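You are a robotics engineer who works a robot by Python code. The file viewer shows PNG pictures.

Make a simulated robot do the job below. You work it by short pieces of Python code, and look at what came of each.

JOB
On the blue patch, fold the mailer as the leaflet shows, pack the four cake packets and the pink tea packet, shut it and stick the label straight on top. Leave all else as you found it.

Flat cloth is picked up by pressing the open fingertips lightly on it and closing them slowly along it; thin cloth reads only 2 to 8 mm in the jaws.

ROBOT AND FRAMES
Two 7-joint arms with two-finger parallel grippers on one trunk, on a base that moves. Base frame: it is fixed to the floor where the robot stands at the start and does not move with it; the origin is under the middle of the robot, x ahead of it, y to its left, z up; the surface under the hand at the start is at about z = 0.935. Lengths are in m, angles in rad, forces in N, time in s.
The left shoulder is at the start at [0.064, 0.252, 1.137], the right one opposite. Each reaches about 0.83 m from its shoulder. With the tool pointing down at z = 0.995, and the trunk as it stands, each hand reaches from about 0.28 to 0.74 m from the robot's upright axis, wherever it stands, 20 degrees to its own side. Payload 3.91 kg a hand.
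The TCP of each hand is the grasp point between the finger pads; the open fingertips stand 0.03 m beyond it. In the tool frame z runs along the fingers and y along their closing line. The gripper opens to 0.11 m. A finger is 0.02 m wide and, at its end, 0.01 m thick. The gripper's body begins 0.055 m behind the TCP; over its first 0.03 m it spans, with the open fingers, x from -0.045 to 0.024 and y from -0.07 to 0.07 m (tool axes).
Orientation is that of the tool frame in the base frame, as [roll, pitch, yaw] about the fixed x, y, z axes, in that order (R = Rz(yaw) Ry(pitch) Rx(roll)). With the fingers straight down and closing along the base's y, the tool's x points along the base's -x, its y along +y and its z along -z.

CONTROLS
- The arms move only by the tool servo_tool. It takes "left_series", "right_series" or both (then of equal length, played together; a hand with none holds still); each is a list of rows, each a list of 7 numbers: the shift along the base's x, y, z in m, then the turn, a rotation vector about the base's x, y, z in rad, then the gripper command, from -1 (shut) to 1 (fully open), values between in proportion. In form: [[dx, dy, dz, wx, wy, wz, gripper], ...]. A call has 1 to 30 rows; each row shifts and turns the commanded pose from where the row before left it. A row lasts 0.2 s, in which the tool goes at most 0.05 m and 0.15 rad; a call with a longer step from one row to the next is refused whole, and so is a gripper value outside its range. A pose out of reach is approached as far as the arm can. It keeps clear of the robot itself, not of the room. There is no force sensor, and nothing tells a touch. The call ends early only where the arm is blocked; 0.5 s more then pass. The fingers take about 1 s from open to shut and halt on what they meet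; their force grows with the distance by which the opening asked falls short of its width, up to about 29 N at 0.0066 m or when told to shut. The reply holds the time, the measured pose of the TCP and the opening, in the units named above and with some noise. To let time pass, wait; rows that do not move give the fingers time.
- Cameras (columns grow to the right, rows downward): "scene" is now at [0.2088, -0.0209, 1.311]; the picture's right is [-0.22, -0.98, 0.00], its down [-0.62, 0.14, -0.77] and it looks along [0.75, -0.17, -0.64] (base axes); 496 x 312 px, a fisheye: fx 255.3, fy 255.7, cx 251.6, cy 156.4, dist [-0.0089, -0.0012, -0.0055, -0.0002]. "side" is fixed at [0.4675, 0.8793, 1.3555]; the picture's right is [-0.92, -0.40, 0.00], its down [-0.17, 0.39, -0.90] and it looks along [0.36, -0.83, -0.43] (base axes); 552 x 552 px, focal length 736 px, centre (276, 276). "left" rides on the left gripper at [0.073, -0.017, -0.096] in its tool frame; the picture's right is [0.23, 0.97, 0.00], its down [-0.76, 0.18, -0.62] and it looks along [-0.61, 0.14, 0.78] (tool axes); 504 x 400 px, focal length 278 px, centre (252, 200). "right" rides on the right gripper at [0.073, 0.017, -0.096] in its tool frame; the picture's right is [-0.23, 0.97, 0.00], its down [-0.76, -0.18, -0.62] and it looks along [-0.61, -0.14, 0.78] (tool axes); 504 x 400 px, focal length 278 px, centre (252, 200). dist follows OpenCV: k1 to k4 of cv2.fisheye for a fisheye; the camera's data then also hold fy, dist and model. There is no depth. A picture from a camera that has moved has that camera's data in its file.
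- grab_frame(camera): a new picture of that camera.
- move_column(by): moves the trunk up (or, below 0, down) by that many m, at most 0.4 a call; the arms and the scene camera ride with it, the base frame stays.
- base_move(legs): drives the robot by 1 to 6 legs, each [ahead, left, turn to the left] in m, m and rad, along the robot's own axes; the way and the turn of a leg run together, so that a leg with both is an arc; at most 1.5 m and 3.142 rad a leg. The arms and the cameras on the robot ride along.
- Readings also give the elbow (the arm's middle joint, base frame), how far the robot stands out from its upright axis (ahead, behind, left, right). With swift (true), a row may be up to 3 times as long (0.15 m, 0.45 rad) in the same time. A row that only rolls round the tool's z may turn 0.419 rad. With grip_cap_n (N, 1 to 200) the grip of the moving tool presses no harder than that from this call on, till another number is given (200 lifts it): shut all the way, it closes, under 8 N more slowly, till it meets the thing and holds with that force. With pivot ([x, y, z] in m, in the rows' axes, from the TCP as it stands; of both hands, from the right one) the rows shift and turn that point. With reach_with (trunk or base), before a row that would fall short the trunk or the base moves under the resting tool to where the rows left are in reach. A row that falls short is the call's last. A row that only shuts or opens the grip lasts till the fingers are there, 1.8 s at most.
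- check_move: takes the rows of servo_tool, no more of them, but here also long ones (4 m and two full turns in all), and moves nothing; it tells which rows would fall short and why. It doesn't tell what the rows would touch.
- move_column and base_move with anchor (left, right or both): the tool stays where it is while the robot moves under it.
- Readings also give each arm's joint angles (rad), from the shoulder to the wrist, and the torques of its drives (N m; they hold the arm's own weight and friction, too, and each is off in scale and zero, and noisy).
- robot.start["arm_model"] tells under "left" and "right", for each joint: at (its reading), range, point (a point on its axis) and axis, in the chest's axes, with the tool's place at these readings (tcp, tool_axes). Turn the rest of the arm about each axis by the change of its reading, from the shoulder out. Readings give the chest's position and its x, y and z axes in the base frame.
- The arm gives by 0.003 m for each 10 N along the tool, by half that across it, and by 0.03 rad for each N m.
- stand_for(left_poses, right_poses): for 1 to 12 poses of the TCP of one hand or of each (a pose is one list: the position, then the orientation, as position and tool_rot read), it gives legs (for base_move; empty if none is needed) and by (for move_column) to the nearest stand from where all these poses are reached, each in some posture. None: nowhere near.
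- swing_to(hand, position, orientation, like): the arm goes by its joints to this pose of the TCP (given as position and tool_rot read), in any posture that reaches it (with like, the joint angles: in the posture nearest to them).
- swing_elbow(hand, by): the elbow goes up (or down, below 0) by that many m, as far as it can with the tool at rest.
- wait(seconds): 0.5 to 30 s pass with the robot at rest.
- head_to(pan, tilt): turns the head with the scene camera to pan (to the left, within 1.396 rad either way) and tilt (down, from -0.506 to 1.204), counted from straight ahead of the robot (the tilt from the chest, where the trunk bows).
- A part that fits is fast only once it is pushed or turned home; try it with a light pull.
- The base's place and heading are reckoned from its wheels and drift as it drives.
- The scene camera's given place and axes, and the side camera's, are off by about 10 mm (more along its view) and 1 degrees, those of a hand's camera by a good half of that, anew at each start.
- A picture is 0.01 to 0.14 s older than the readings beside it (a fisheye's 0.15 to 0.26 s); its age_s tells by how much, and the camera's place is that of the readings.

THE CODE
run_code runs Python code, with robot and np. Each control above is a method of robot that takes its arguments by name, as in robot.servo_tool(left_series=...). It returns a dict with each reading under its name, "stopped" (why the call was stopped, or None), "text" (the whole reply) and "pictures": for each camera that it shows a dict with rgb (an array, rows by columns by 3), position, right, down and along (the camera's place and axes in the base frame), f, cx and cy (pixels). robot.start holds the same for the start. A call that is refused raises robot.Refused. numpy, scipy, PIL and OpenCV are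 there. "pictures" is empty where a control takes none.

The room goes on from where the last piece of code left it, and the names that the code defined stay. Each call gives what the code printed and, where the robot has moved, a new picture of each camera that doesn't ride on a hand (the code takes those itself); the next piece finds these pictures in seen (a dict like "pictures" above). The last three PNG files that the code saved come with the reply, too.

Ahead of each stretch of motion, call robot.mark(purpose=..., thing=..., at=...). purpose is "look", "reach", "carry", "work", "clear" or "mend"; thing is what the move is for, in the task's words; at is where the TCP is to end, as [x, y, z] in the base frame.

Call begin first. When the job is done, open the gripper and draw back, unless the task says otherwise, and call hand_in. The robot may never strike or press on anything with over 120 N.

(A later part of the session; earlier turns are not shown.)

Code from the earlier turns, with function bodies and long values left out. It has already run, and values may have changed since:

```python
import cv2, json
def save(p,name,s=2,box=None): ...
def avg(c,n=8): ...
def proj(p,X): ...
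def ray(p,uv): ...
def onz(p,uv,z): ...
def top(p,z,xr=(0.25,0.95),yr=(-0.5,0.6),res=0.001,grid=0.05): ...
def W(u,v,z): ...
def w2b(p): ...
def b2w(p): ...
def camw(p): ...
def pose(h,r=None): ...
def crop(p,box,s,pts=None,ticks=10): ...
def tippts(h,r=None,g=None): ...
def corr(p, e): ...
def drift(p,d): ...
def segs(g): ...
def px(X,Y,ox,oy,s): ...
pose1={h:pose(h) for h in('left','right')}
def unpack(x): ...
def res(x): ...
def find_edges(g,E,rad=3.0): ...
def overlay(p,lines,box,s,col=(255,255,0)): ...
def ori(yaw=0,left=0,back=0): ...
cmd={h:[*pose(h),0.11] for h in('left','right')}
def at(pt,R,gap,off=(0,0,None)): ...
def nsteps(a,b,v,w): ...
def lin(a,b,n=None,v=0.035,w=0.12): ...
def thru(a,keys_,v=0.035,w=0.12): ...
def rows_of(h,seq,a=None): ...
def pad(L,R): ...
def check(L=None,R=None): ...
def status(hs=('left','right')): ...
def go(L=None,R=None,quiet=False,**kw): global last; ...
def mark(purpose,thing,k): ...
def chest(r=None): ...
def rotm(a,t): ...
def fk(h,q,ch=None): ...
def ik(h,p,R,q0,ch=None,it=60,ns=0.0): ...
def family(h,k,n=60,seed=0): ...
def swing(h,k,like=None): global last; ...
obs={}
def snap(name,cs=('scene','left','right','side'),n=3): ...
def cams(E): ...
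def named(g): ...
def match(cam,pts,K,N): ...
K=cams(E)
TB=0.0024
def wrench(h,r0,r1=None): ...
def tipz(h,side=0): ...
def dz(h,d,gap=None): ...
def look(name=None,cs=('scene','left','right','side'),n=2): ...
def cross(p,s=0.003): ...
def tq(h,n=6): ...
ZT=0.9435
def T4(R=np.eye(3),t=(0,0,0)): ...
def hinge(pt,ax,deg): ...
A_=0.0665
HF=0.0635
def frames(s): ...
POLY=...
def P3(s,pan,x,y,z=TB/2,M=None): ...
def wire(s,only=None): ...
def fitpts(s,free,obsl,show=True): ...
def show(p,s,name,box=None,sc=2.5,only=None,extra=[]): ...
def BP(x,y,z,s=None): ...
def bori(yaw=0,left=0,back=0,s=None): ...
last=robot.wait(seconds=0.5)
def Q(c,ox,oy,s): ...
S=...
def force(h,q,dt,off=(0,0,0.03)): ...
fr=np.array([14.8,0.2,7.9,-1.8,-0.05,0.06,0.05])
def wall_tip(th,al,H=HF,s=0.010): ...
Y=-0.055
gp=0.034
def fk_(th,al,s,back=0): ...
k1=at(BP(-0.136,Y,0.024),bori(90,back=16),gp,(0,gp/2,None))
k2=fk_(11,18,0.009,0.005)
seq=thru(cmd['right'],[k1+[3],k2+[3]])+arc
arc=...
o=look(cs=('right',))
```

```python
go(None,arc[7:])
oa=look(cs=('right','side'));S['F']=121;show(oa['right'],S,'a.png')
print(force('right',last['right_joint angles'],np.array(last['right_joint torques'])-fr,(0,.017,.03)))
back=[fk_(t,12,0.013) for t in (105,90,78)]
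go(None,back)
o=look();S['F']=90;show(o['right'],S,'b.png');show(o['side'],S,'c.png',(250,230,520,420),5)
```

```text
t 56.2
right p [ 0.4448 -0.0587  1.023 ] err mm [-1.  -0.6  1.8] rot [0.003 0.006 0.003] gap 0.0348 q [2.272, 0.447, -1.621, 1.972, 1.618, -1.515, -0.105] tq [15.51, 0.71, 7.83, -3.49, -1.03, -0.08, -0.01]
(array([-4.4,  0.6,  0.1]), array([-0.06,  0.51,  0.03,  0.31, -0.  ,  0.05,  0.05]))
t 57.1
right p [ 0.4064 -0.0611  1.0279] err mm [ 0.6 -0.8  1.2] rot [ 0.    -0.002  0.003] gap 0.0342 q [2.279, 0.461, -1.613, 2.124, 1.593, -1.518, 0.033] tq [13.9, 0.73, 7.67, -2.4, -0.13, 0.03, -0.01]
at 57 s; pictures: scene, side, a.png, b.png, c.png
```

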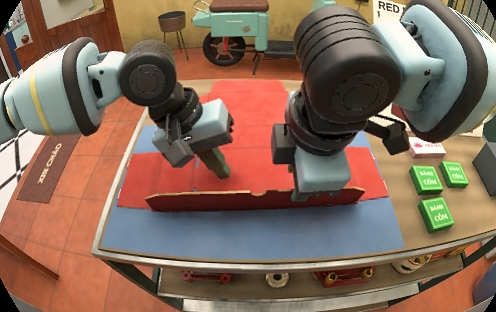

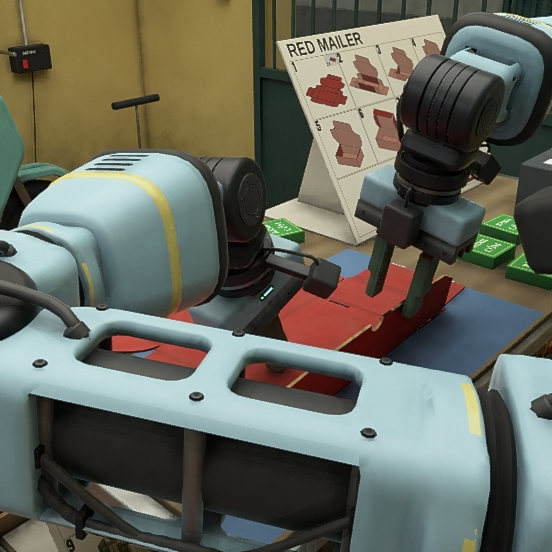

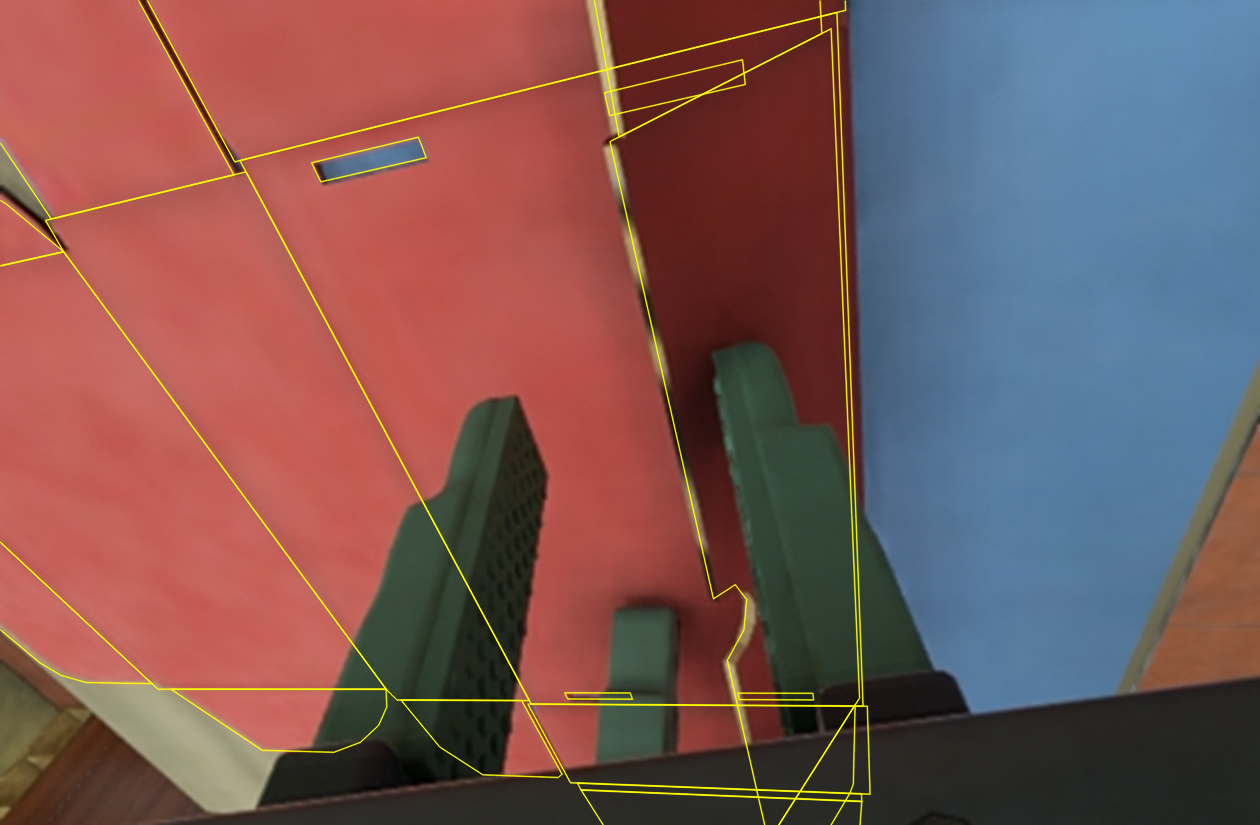

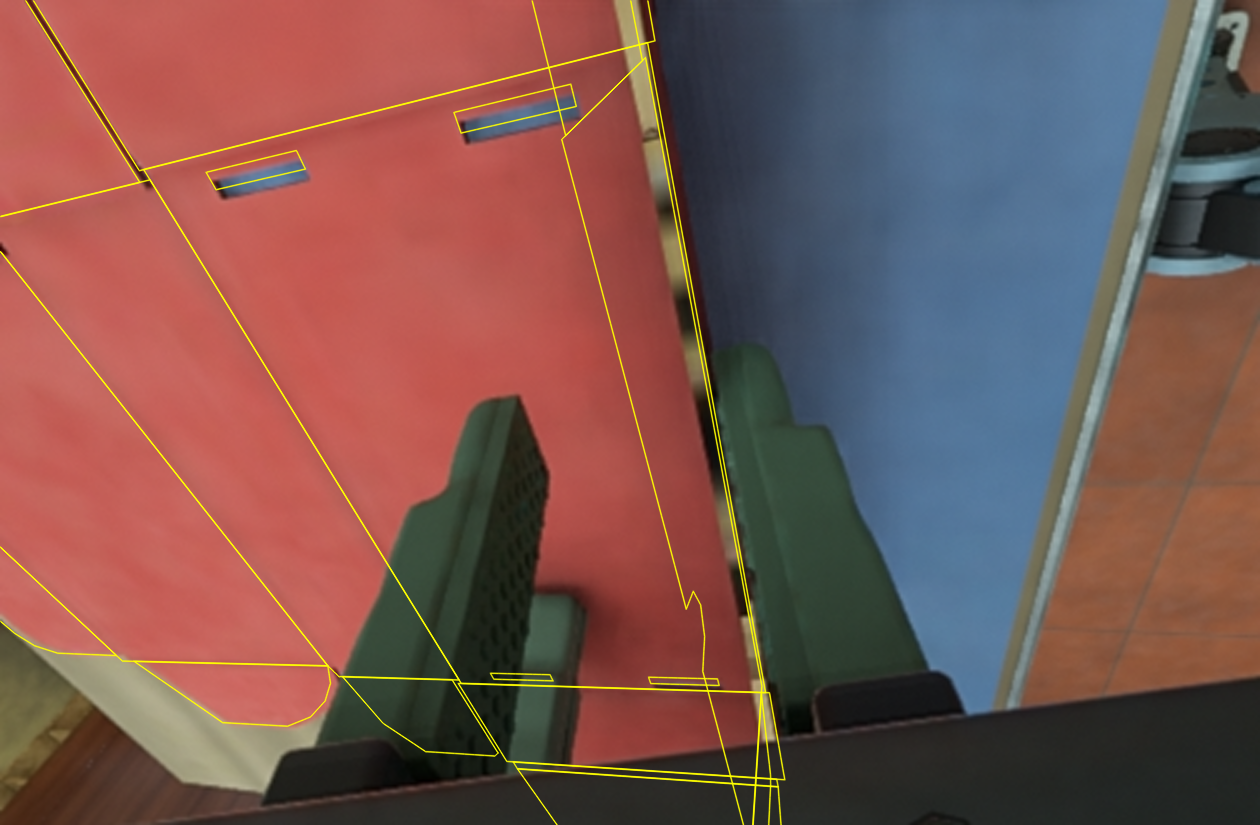

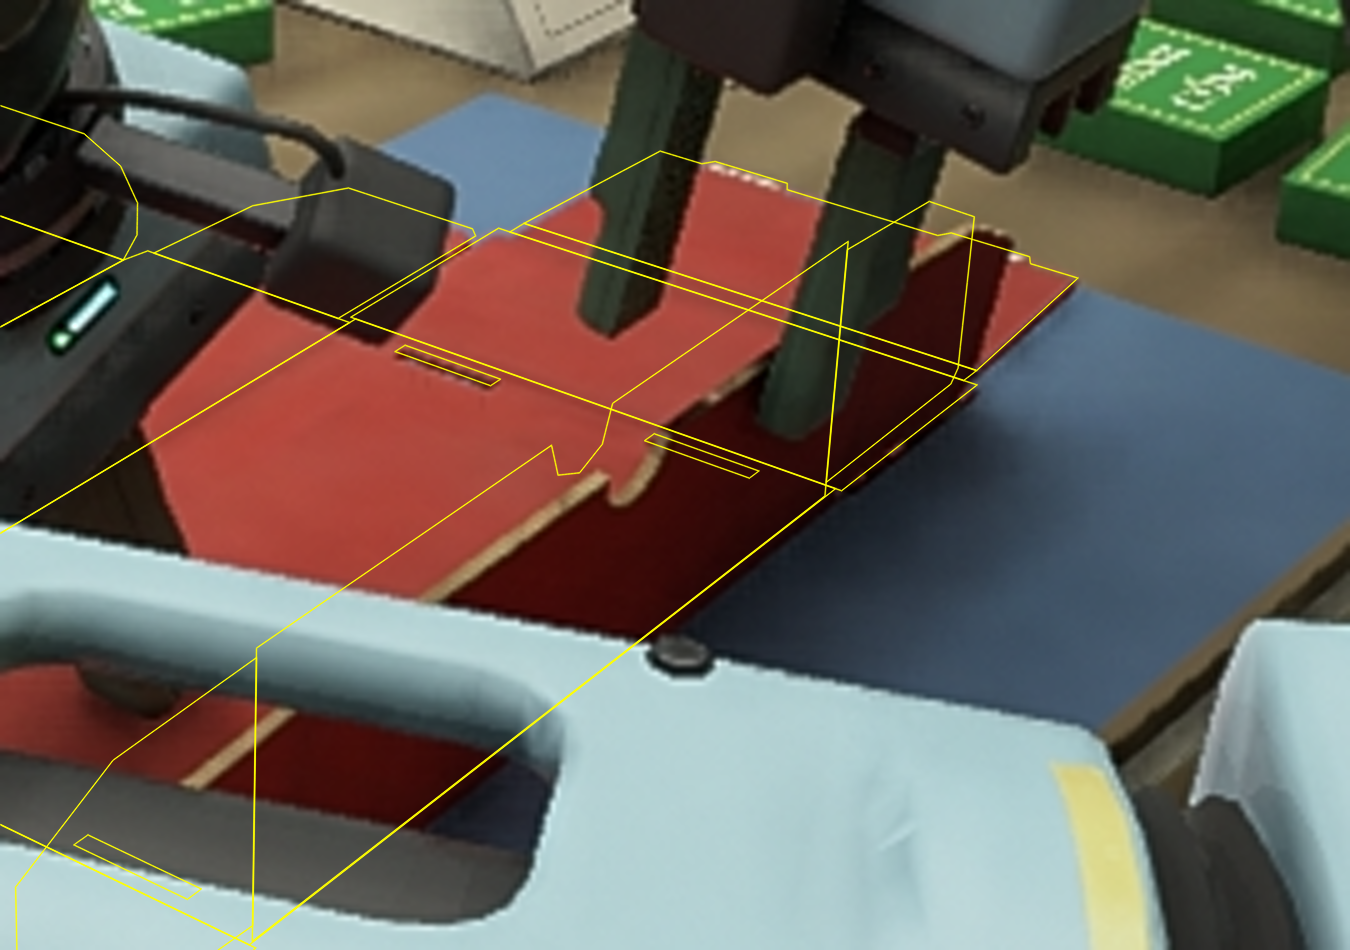

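```python
arc=[fk_(t,10,0.013,-0.002) for t in (92,106,119,128,135)]
mark('work','mailer front wall',arc[-1])
go(None,arc+[arc[-1]]*4)
print(force('right',last['right_joint angles'],np.array(last['right_joint torques'])-fr,(0,.017,.03)))
oa=look(cs=('right',));S['F']=135;show(oa['right'],S,'a.png')
up=at(BP(-A_-0.012,Y-0.01,0.082),bori(90,back=5),gp,(0,gp/2,None))
mark('clear','mailer front wall',up)
go(None,[fk_(t,10,0.012) for t in (118,100,84)]+lin(fk_(84,10,0.012),up,2))
o=look();S['F']=88;show(o['right'],S,'b.png');show(o['side'],S,'c.png',(250,230,520,420),5)
```

```text
t 59.0
right p [ 0.4527 -0.0587  1.0143] err mm [-2.7 -1.1  0.5] rot [0.002 0.007 0.006] gap 0.0353 q [2.227, 0.435, -1.627, 1.937, 1.59, -1.511, -0.131] tq [15.82, 0.31, 7.76, -3.5, -1.41, 0.54, 0.05]
(array([-6.3, -1.9,  1.5]), array([-0.54,  0.39,  0.27, -0.13,  0.03,  0.02,  0.03]))
t 60.4
right p [ 0.4087 -0.0707  1.0585] err mm [-1.3 -0.6  1.6] rot [ 0.003 -0.003  0.005] gap 0.0342 q [2.288, 0.482, -1.546, 2.026, 1.759, -1.588, -0.08] tq [14.78, 0.05, 7.53, -2.36, -0.1, 0.0, 0.06]
at 60 s; pictures: scene, side, a.png, b.png, c.png
```

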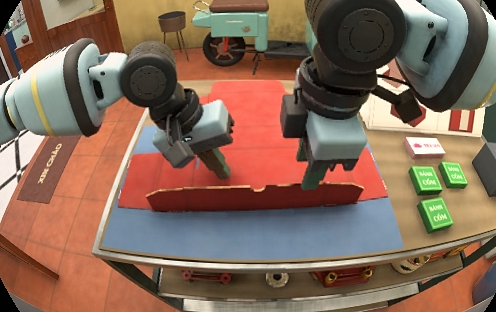

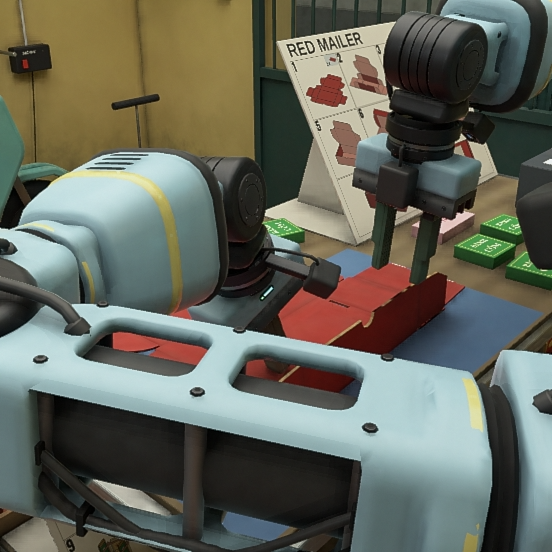

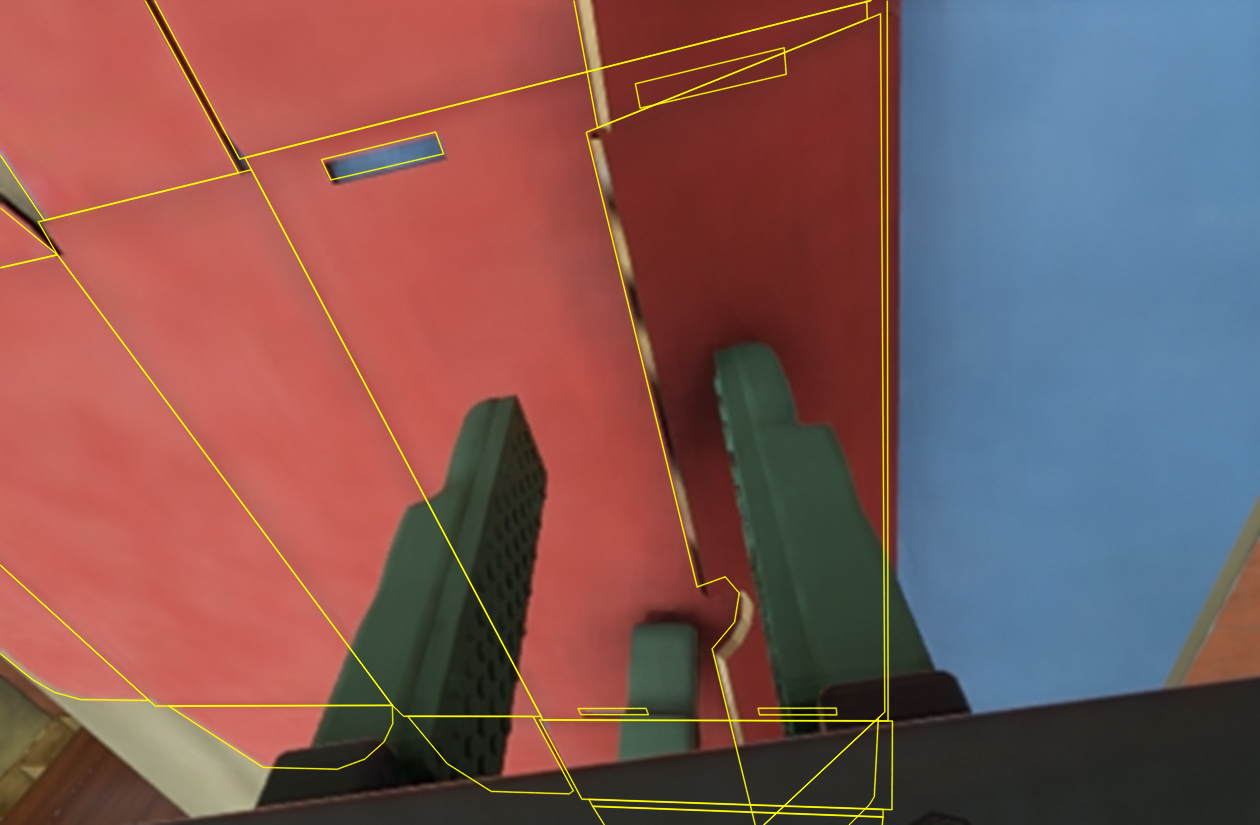

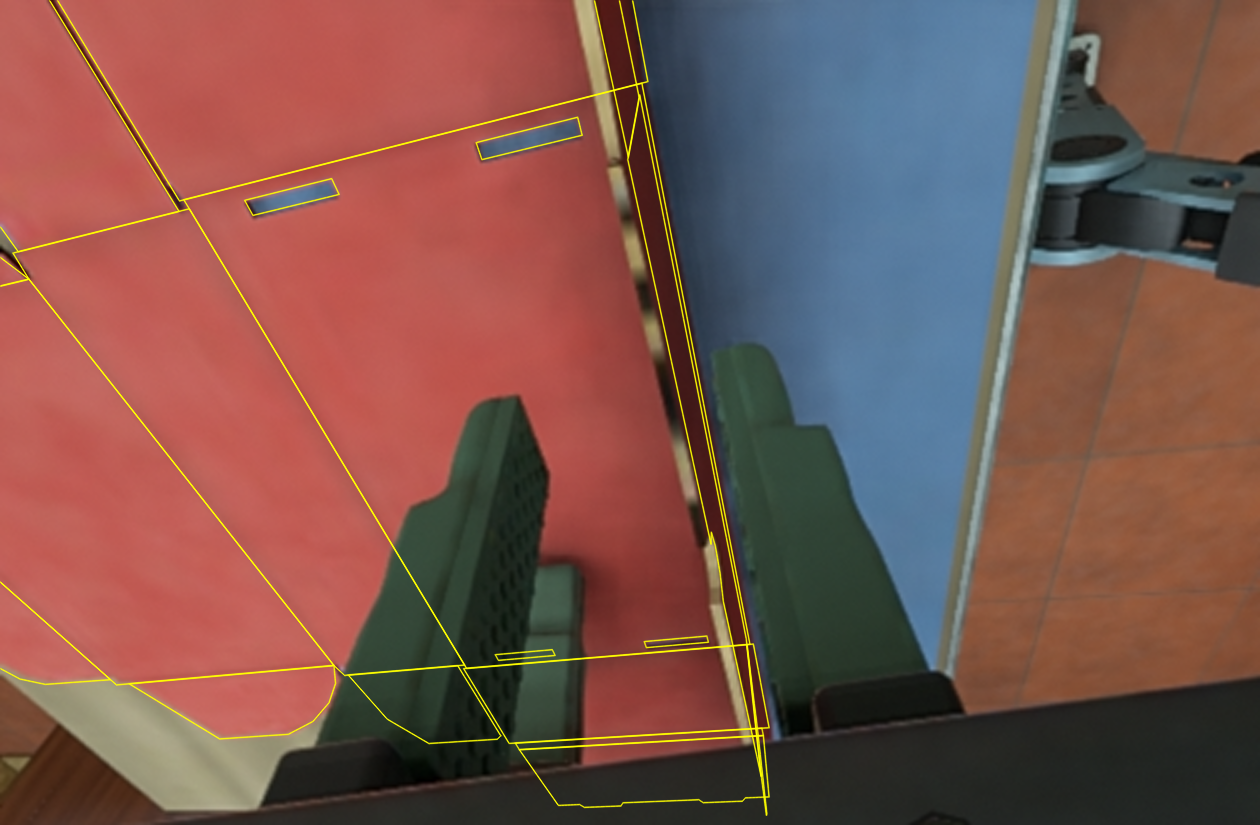

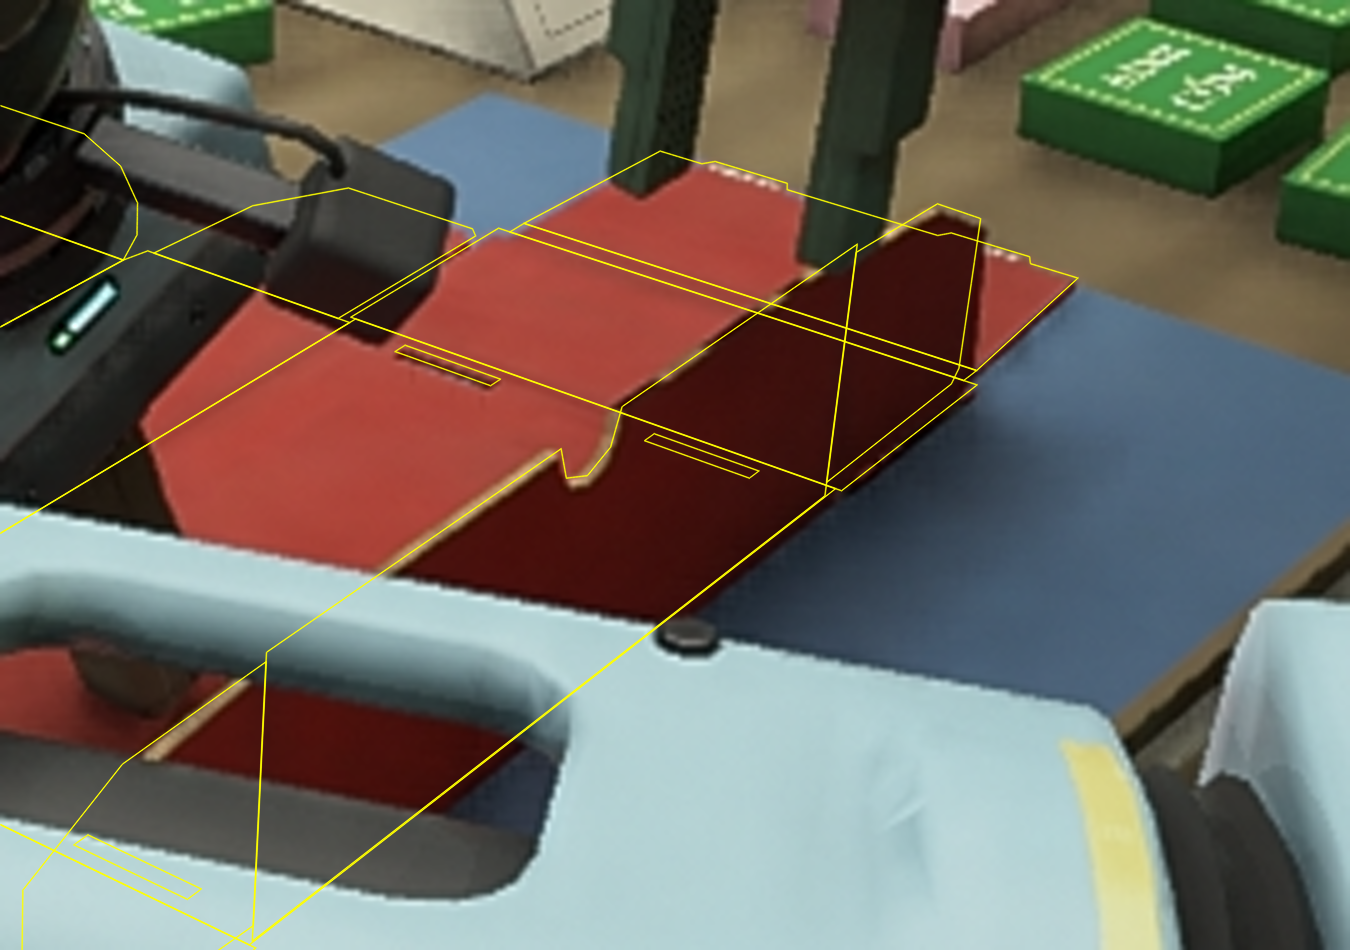

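```python
_h=hinge
def hinge(pt,ax,deg): return _h((pt[0],pt[1],TB/2),ax,deg)
S['F']=89;S['FL']=S['FR']=0
def gboxes(h,gap):
    s=1 if h=='right' else -1;gg=gap/2
    return {'f+':((-.01,gg,0),(.01,gg+.01,.03)),'f-':((-.01,-gg-.01,0),(.01,-gg,.03)),'F+':((-.011,gg,-.055),(.011,gg+.016,0)),'F-':((-.011,-gg-.016,-.055),(.011,-gg,0)),
     'body':((-.024,-.07,-.113),(.024,.07,-.055)),'motor':((-.047,-.022,-.125),(-.024,.022,-.075)),'cam':((.058,s*.017-.022,-.135),(.105,s*.017+.022,-.085)),
     'neck':((-.04,-.04,-.16),(.04,.04,-.113)),'wrist':((-.045,-.045,-.235),(.045,.045,-.16))}
def boxlines(p,R,lo,hi):
    c=[p+R@[x,y,z] for x in(lo[0],hi[0]) for y in(lo[1],hi[1]) for z in(lo[2],hi[2])]
    return [(c[i],c[j]) for i in range(8) for j in range(i+1,8) if bin(i^j).count('1')==1]
def glines(h,r=None):
    p,R=pose(h,r);return [l_ for b_ in gboxes(h,(r or last)[h+'_finger_gap']).values() for l_ in boxlines(p,R,*b_)]
show(o['side'],None,'a.png',(300,0,552,300),4,extra=glines('right'))
show(o['scene'],None,'b.png',(100,0,496,220),4,extra=glines('right')+glines('left'))
show(K['S1'],None,'c.png',(170,0,552,300),4,extra=glines('right',obs['h0']['r'])*0+[l_ for h in pose1 for b_ in gboxes(h,0.11).values() for l_ in boxlines(*pose1[h],*b_)])
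```

```text
at 60 s; pictures: a.png, b.png, c.png
```

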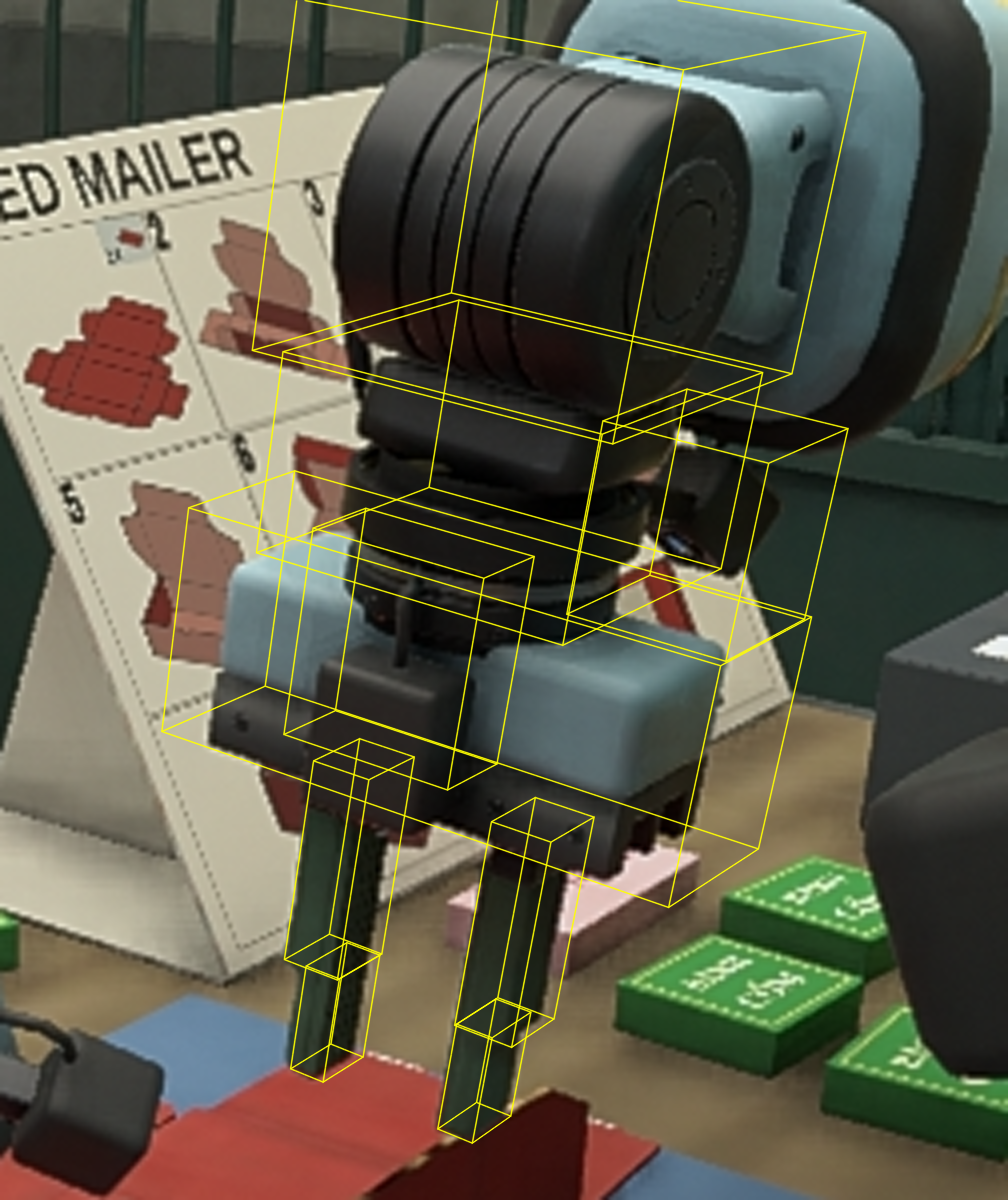

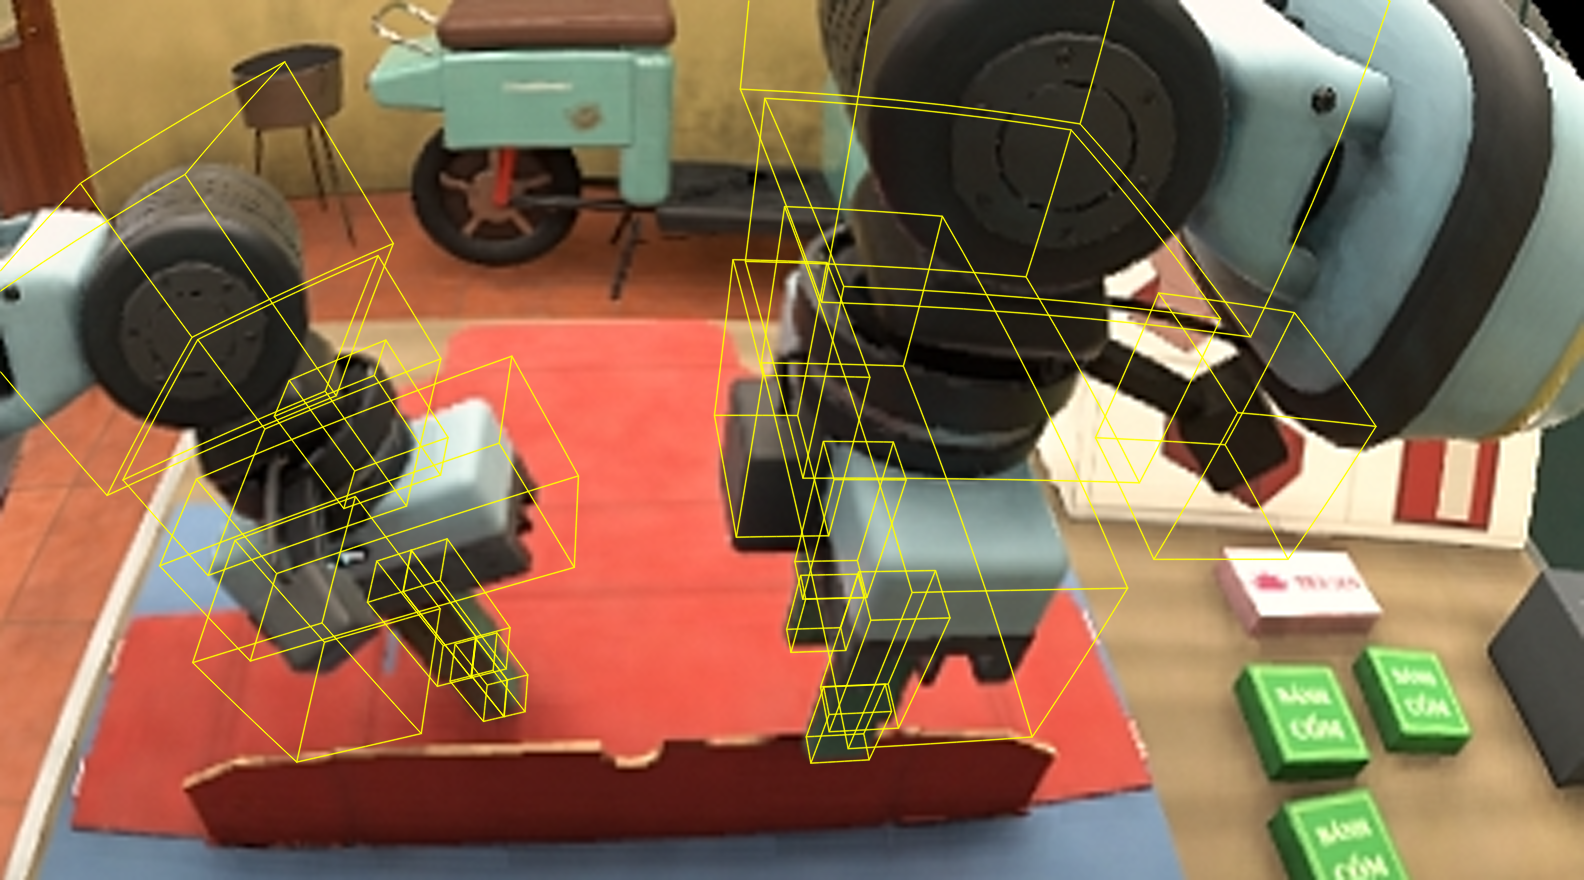

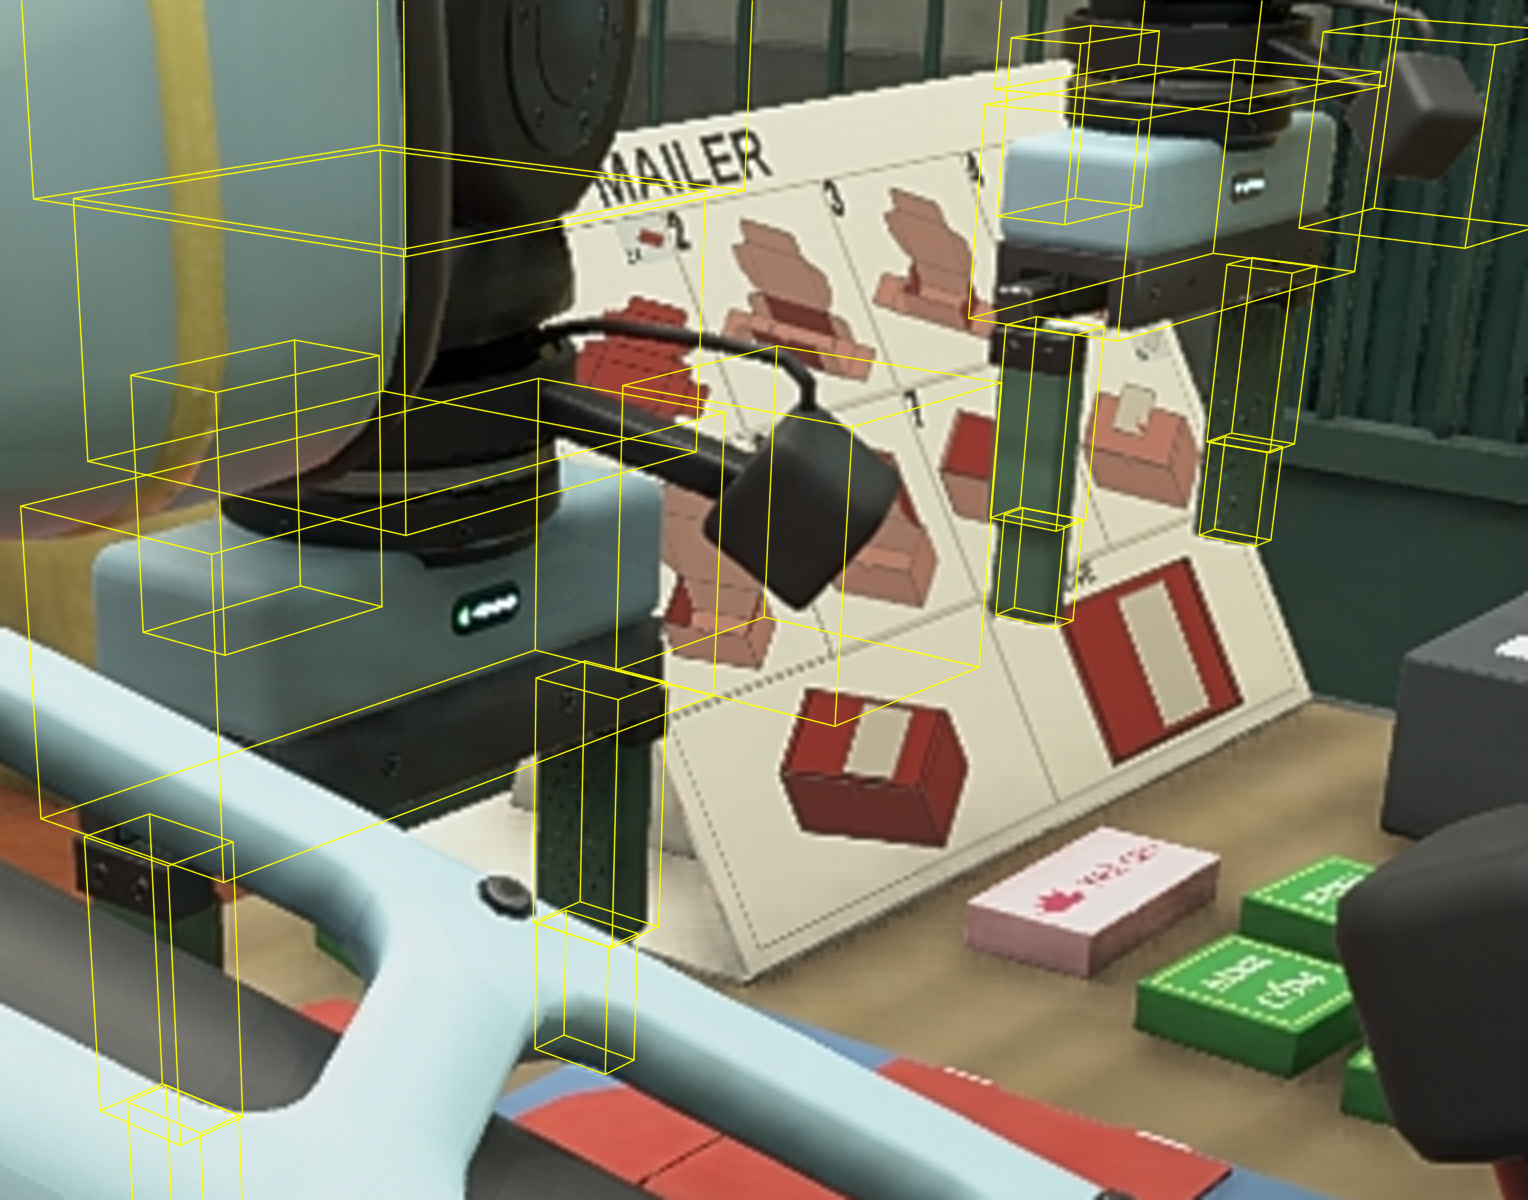

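```python
def gboxes(h,gap):
    s=1 if h=='right' else -1;gg=gap/2
    return {'f+':((-.01,gg,0),(.01,gg+.01,.03)),'f-':((-.01,-gg-.01,0),(.01,-gg,.03)),'F+':((-.011,gg,-.055),(.011,gg+.016,0)),'F-':((-.011,-gg-.016,-.055),(.011,-gg,0)),
     'body':((-.024,-.059,-.104),(.024,.059,-.055)),'motor':((-.045,-.019,-.097),(-.024,.019,-.058)),'cam':((.063,s*.019-.018,-.128),(.103,s*.019+.018,-.088)),
     'neck':((-.03,-.03,-.16),(.03,.03,-.104)),'wrist':((-.038,-.038,-.228),(.038,.038,-.155))}
from matplotlib.path import Path as MPath
```

```text
Traceback (most recent call last):
  File "code36", line 7, in <module>
    from matplotlib.path import Path as MPath
ModuleNotFoundError: No module named 'matplotlib'
at 60 s; pictures: none, as the robot has not moved
```

```python
GRID={}
for pan,pl in POLY.items():
    a=np.array(pl);c=(a*1e4).astype(np.float32)
    pts=[(x_,y_) for x_ in np.arange(a[:,0].min(),a[:,0].max(),0.005) for y_ in np.arange(a[:,1].min(),a[:,1].max(),0.005) if cv2.pointPolygonTest(c,(x_*1e4,y_*1e4),False)>0]
    for i in range(len(a)):
        n=int(np.linalg.norm(a[i]-a[i-1])/0.003)+2;pts+=list(np.linspace(a[i-1],a[i],n))
    pts=np.array(pts);GRID[pan]=np.c_[pts,np.zeros(len(pts)),np.ones(len(pts))]
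def tri(*obs_):
    A=np.zeros((3,3));b=np.zeros(3)
    for c,uv in obs_:
        d=ray(c,uv);M=np.eye(3)-np.outer(d,d);A+=M;b+=M@c['position']
    X=np.linalg.solve(A,b);return X
LF=[tri((K['S0'],px(27,163,270,0,4)),(K['C0'],px(650,58,0,0,3))),tri((K['S0'],px(352,980,270,0,4)),(K['C0'],px(622,411,0,0,3))),tri((K['S0'],px(912,697,270,0,4)),(K['C0'],px(1129,447,0,0,3)))]
print(np.round(LF,3))
LFP=np.array([LF[1]+(LF[0]-LF[1])*a+(LF[2]-LF[1])*b for a in np.linspace(0,1,40) for b in np.linspace(0,1,50)])
def sd(pts,p,R,lo,hi):
    q=(pts-p)@R;c=(np.array(lo)+hi)/2;e=(np.array(hi)-lo)/2;d=np.abs(q-c)-e
    return np.linalg.norm(np.maximum(d,0),axis=1)+np.minimum(d.max(1),0)
def corners(p,R,lo,hi): return np.array([p+R@[x,y,z] for x in(lo[0],hi[0]) for y in(lo[1],hi[1]) for z in(lo[2],hi[2])])
def surf(h,k):
    out=[]
    for lo,hi in gboxes(h,k[2]).values():
        ax=[np.linspace(lo[i],hi[i],max(2,int((hi[i]-lo[i])/0.012)+1)) for i in range(3)]
        out.append(np.stack(np.meshgrid(*ax),-1).reshape(-1,3))
    return np.vstack(out)@k[1].T+k[0]
def clear(h,k,s=None,other=None,thr=0.006,q=None):
    s=s or S;M=frames(s);res_=[];obsx={pan:(G@M[pan].T)[:,:3] for pan,G in GRID.items()};obsx['leaflet']=LFP
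    if other is not None: obsx['hand']=surf('left' if h=='right' else 'right',other)
    for n,(lo,hi) in gboxes(h,k[2]).items():
        z=corners(k[0],k[1],lo,hi)[:,2].min()-ZT
        if z<thr: res_.append((n,'table',z))
        for pan,pts in obsx.items():
            d=sd(pts,k[0],k[1],lo,hi).min()-(TB/2 if pan in GRID else 0)
            if d<(thr if pan in GRID else 0.02): res_.append((n,pan,d))
    if q is not None:
        p,R,pts,J=fk(h,q);u=pts[5]-pts[3];u/=np.linalg.norm(u);fa=np.array([pts[5]-u*t for t in np.linspace(0.10,0.33,12)])
        if fa[:,2].min()-0.058-ZT<0.03: res_.append(('forearm','table',fa[:,2].min()-0.058-ZT))
        for pan,pp in obsx.items():
            d=np.linalg.norm(pp[:,None]-fa[None],axis=2).min()-0.06
            if d<0.015: res_.append(('forearm',pan,d))
    return ' '.join('%s/%s:%.0f'%(a,b,d*1e3) for a,b,d in res_)
def track(h,seq,q0=None):
    q=np.array(q0 if q0 is not None else last[h+'_joint angles']);out=[]
    for k in seq:
        q,e,pts=ik(h,k[0],k[1],q);out.append((q.copy(),e))
    return out
def rotk(k,pt,ax,deg):
    R=rotm(np.array(ax,float)/np.linalg.norm(ax),np.radians(deg));return [pt+R@(k[0]-pt),R@k[1],k[2]]
def G(k,gap): return [k[0],k[1],gap]
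# right: pinch, square up and tilt
Sn=dict(S,cx=0.463,cy=0.0,yaw=0.0)
def pinchF(s,gap): return at(BP(-A_-TB/2-0.0005,-0.04,0.028,s),bori(90,back=1,s=s),gap)
kp=pinchF(S,0.034);kq=pinchF(Sn,0.0);kt=rotk(kq,BP(-A_-TB,0,0,Sn),(0,-1,0),30);kt[0]=kt[0]+[0,0,0.003]
Lup=at(BP(0.01,0.10,0.085),bori(0,left=25),0.0)
LW=at(BP(0.195,0.185,0.035,Sn),ori(0,left=58),0.0)
Ls=thru(cmd['left'],[dz('left',0.025)+[2],Lup,LW]);Rs=thru(cmd['right'],[kp+[4]])
for h,sq in(('left',Ls),('right',Rs+lin(G(kp,0),kt,8))):
    for k,(q,e) in zip(sq,track(h,sq)): print(h,np.round(q,2),round(e,4),clear(h,k,q=q) if h=='left' else '')
check(Ls,Rs+lin(G(kp,0),kt,8))
```

```text
[[ 0.751 -0.255  1.208]
 [ 0.598 -0.256  0.947]
 [ 0.603 -0.68   0.949]]
left [ 2.11  0.6  -1.66  1.88  1.75 -1.14  1.25] 0.0 f+/table:3 f+/base:0 f-/base:4
left [ 2.13  0.6  -1.65  1.88  1.77 -1.16  1.25] 0.0 
left [ 2.16  0.66 -1.62  1.89  1.82 -1.19  1.23] 0.0 
left [ 2.18  0.71 -1.6   1.9   1.86 -1.21  1.21] 0.0 
left [ 2.21  0.75 -1.57  1.9   1.9  -1.24  1.19] 0.0 
left [ 2.15  0.78 -1.55  1.81  1.94 -1.2   1.05] 0.0 
left [ 2.08  0.8  -1.52  1.71  1.99 -1.18  0.9 ] 0.0 
left [ 2.02  0.8  -1.49  1.59  2.06 -1.17  0.74] 0.0 
left [ 1.96  0.78 -1.45  1.45  2.14 -1.18  0.59] 0.0 
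left [ 1.9   0.74 -1.41  1.28  2.22 -1.21  0.43] 0.0 
left [ 1.86  0.67 -1.36  1.08  2.29 -1.28  0.28] 0.0001 
left [ 1.83  0.57 -1.32  0.81  2.36 -1.39  0.12] 0.0 
right [ 2.26  0.46 -1.57  2.02  1.75 -1.57 -0.07] 0.0 
right [ 2.24  0.44 -1.58  2.01  1.73 -1.56 -0.06] 0.0 
right [ 2.21  0.42 -1.6   2.    1.72 -1.54 -0.05] 0.0 
right [ 2.19  0.4  -1.62  1.99  1.7  -1.53 -0.05] 0.0 
right [ 2.2   0.4  -1.63  2.04  1.65 -1.51  0.02] 0.0 
right [ 2.22  0.4  -1.64  2.1   1.59 -1.5   0.08] 0.0 
right [ 2.23  0.39 -1.65  2.15  1.52 -1.5   0.15] 0.0 
right [ 2.25  0.38 -1.67  2.2   1.46 -1.5   0.23] 0.0 
right [ 2.26  0.37 -1.68  2.25  1.4  -1.51  0.3 ] 0.0 
right [ 2.27  0.35 -1.7   2.3   1.34 -1.53  0.37] 0.0 
right [ 2.28  0.33 -1.72  2.34  1.27 -1.56  0.45] 0.0 
right [ 2.29  0.3  -1.74  2.38  1.21 -1.59  0.53] 0.0 
CHECK: every row is in reach
at 60 s; pictures: scene, side
```

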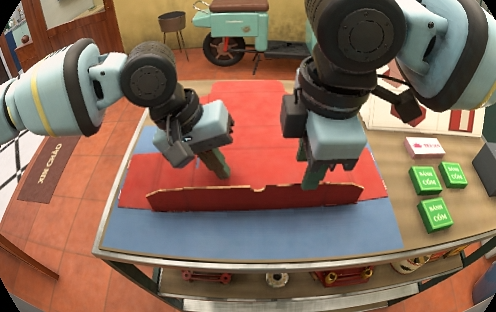

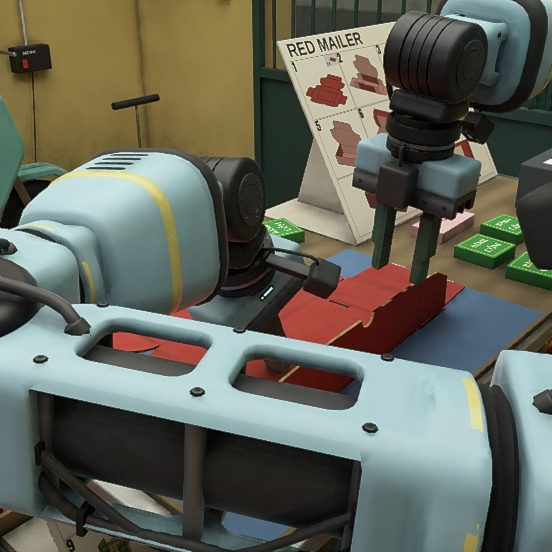

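```python
mark('reach','mailer back wall',LW)
Rs=[list(cmd['right'])]*4+thru(cmd['right'],[kp+[5]])+[G(kp,0.02),G(kp,0.008),G(kp,0.0)]
go(Ls,Rs,grip_cap_n=20)
mark('work','mailer back wall',kt)
go(None,[G(kp,0.0)]+lin(G(kp,0),kt,7))
o=look();S=dict(Sn)
show(o['left'],S,'a.png');show(o['scene'],S,'b.png',(90,40,420,270),4);show(o['right'],S,'c.png')
```

```text
t 63.4
left p [0.6563 0.2112 0.9953] err mm [-1.7  0.8  0.9] rot [-0.002  0.002 -0.004] gap 0.0 q [1.822, 0.571, -1.286, 0.812, 2.332, -1.401, 0.124] tq [22.48, 2.43, 6.19, 2.65, 0.52, 0.19, 0.19]
right p [ 0.4048 -0.044   1.0027] err mm [0.8 1.4 1.2] rot [-0.003 -0.     0.002] gap 0.0025 q [2.196, 0.396, -1.616, 1.986, 1.709, -1.529, -0.045] tq [14.63, 0.81, 7.64, -1.3, 0.12, -0.01, 0.09]
t 65.6
right p [ 0.3659 -0.0408  0.9961] err mm [ 0.6 -0.8 -0.7] rot [0.002 0.    0.   ] gap 0.0024 q [2.279, 0.3, -1.726, 2.379, 1.215, -1.602, 0.522] tq [12.77, 1.02, 7.1, -1.68, -0.54, -0.19, 0.03]
at 66 s; pictures: scene, side, a.png, b.png, c.png
```

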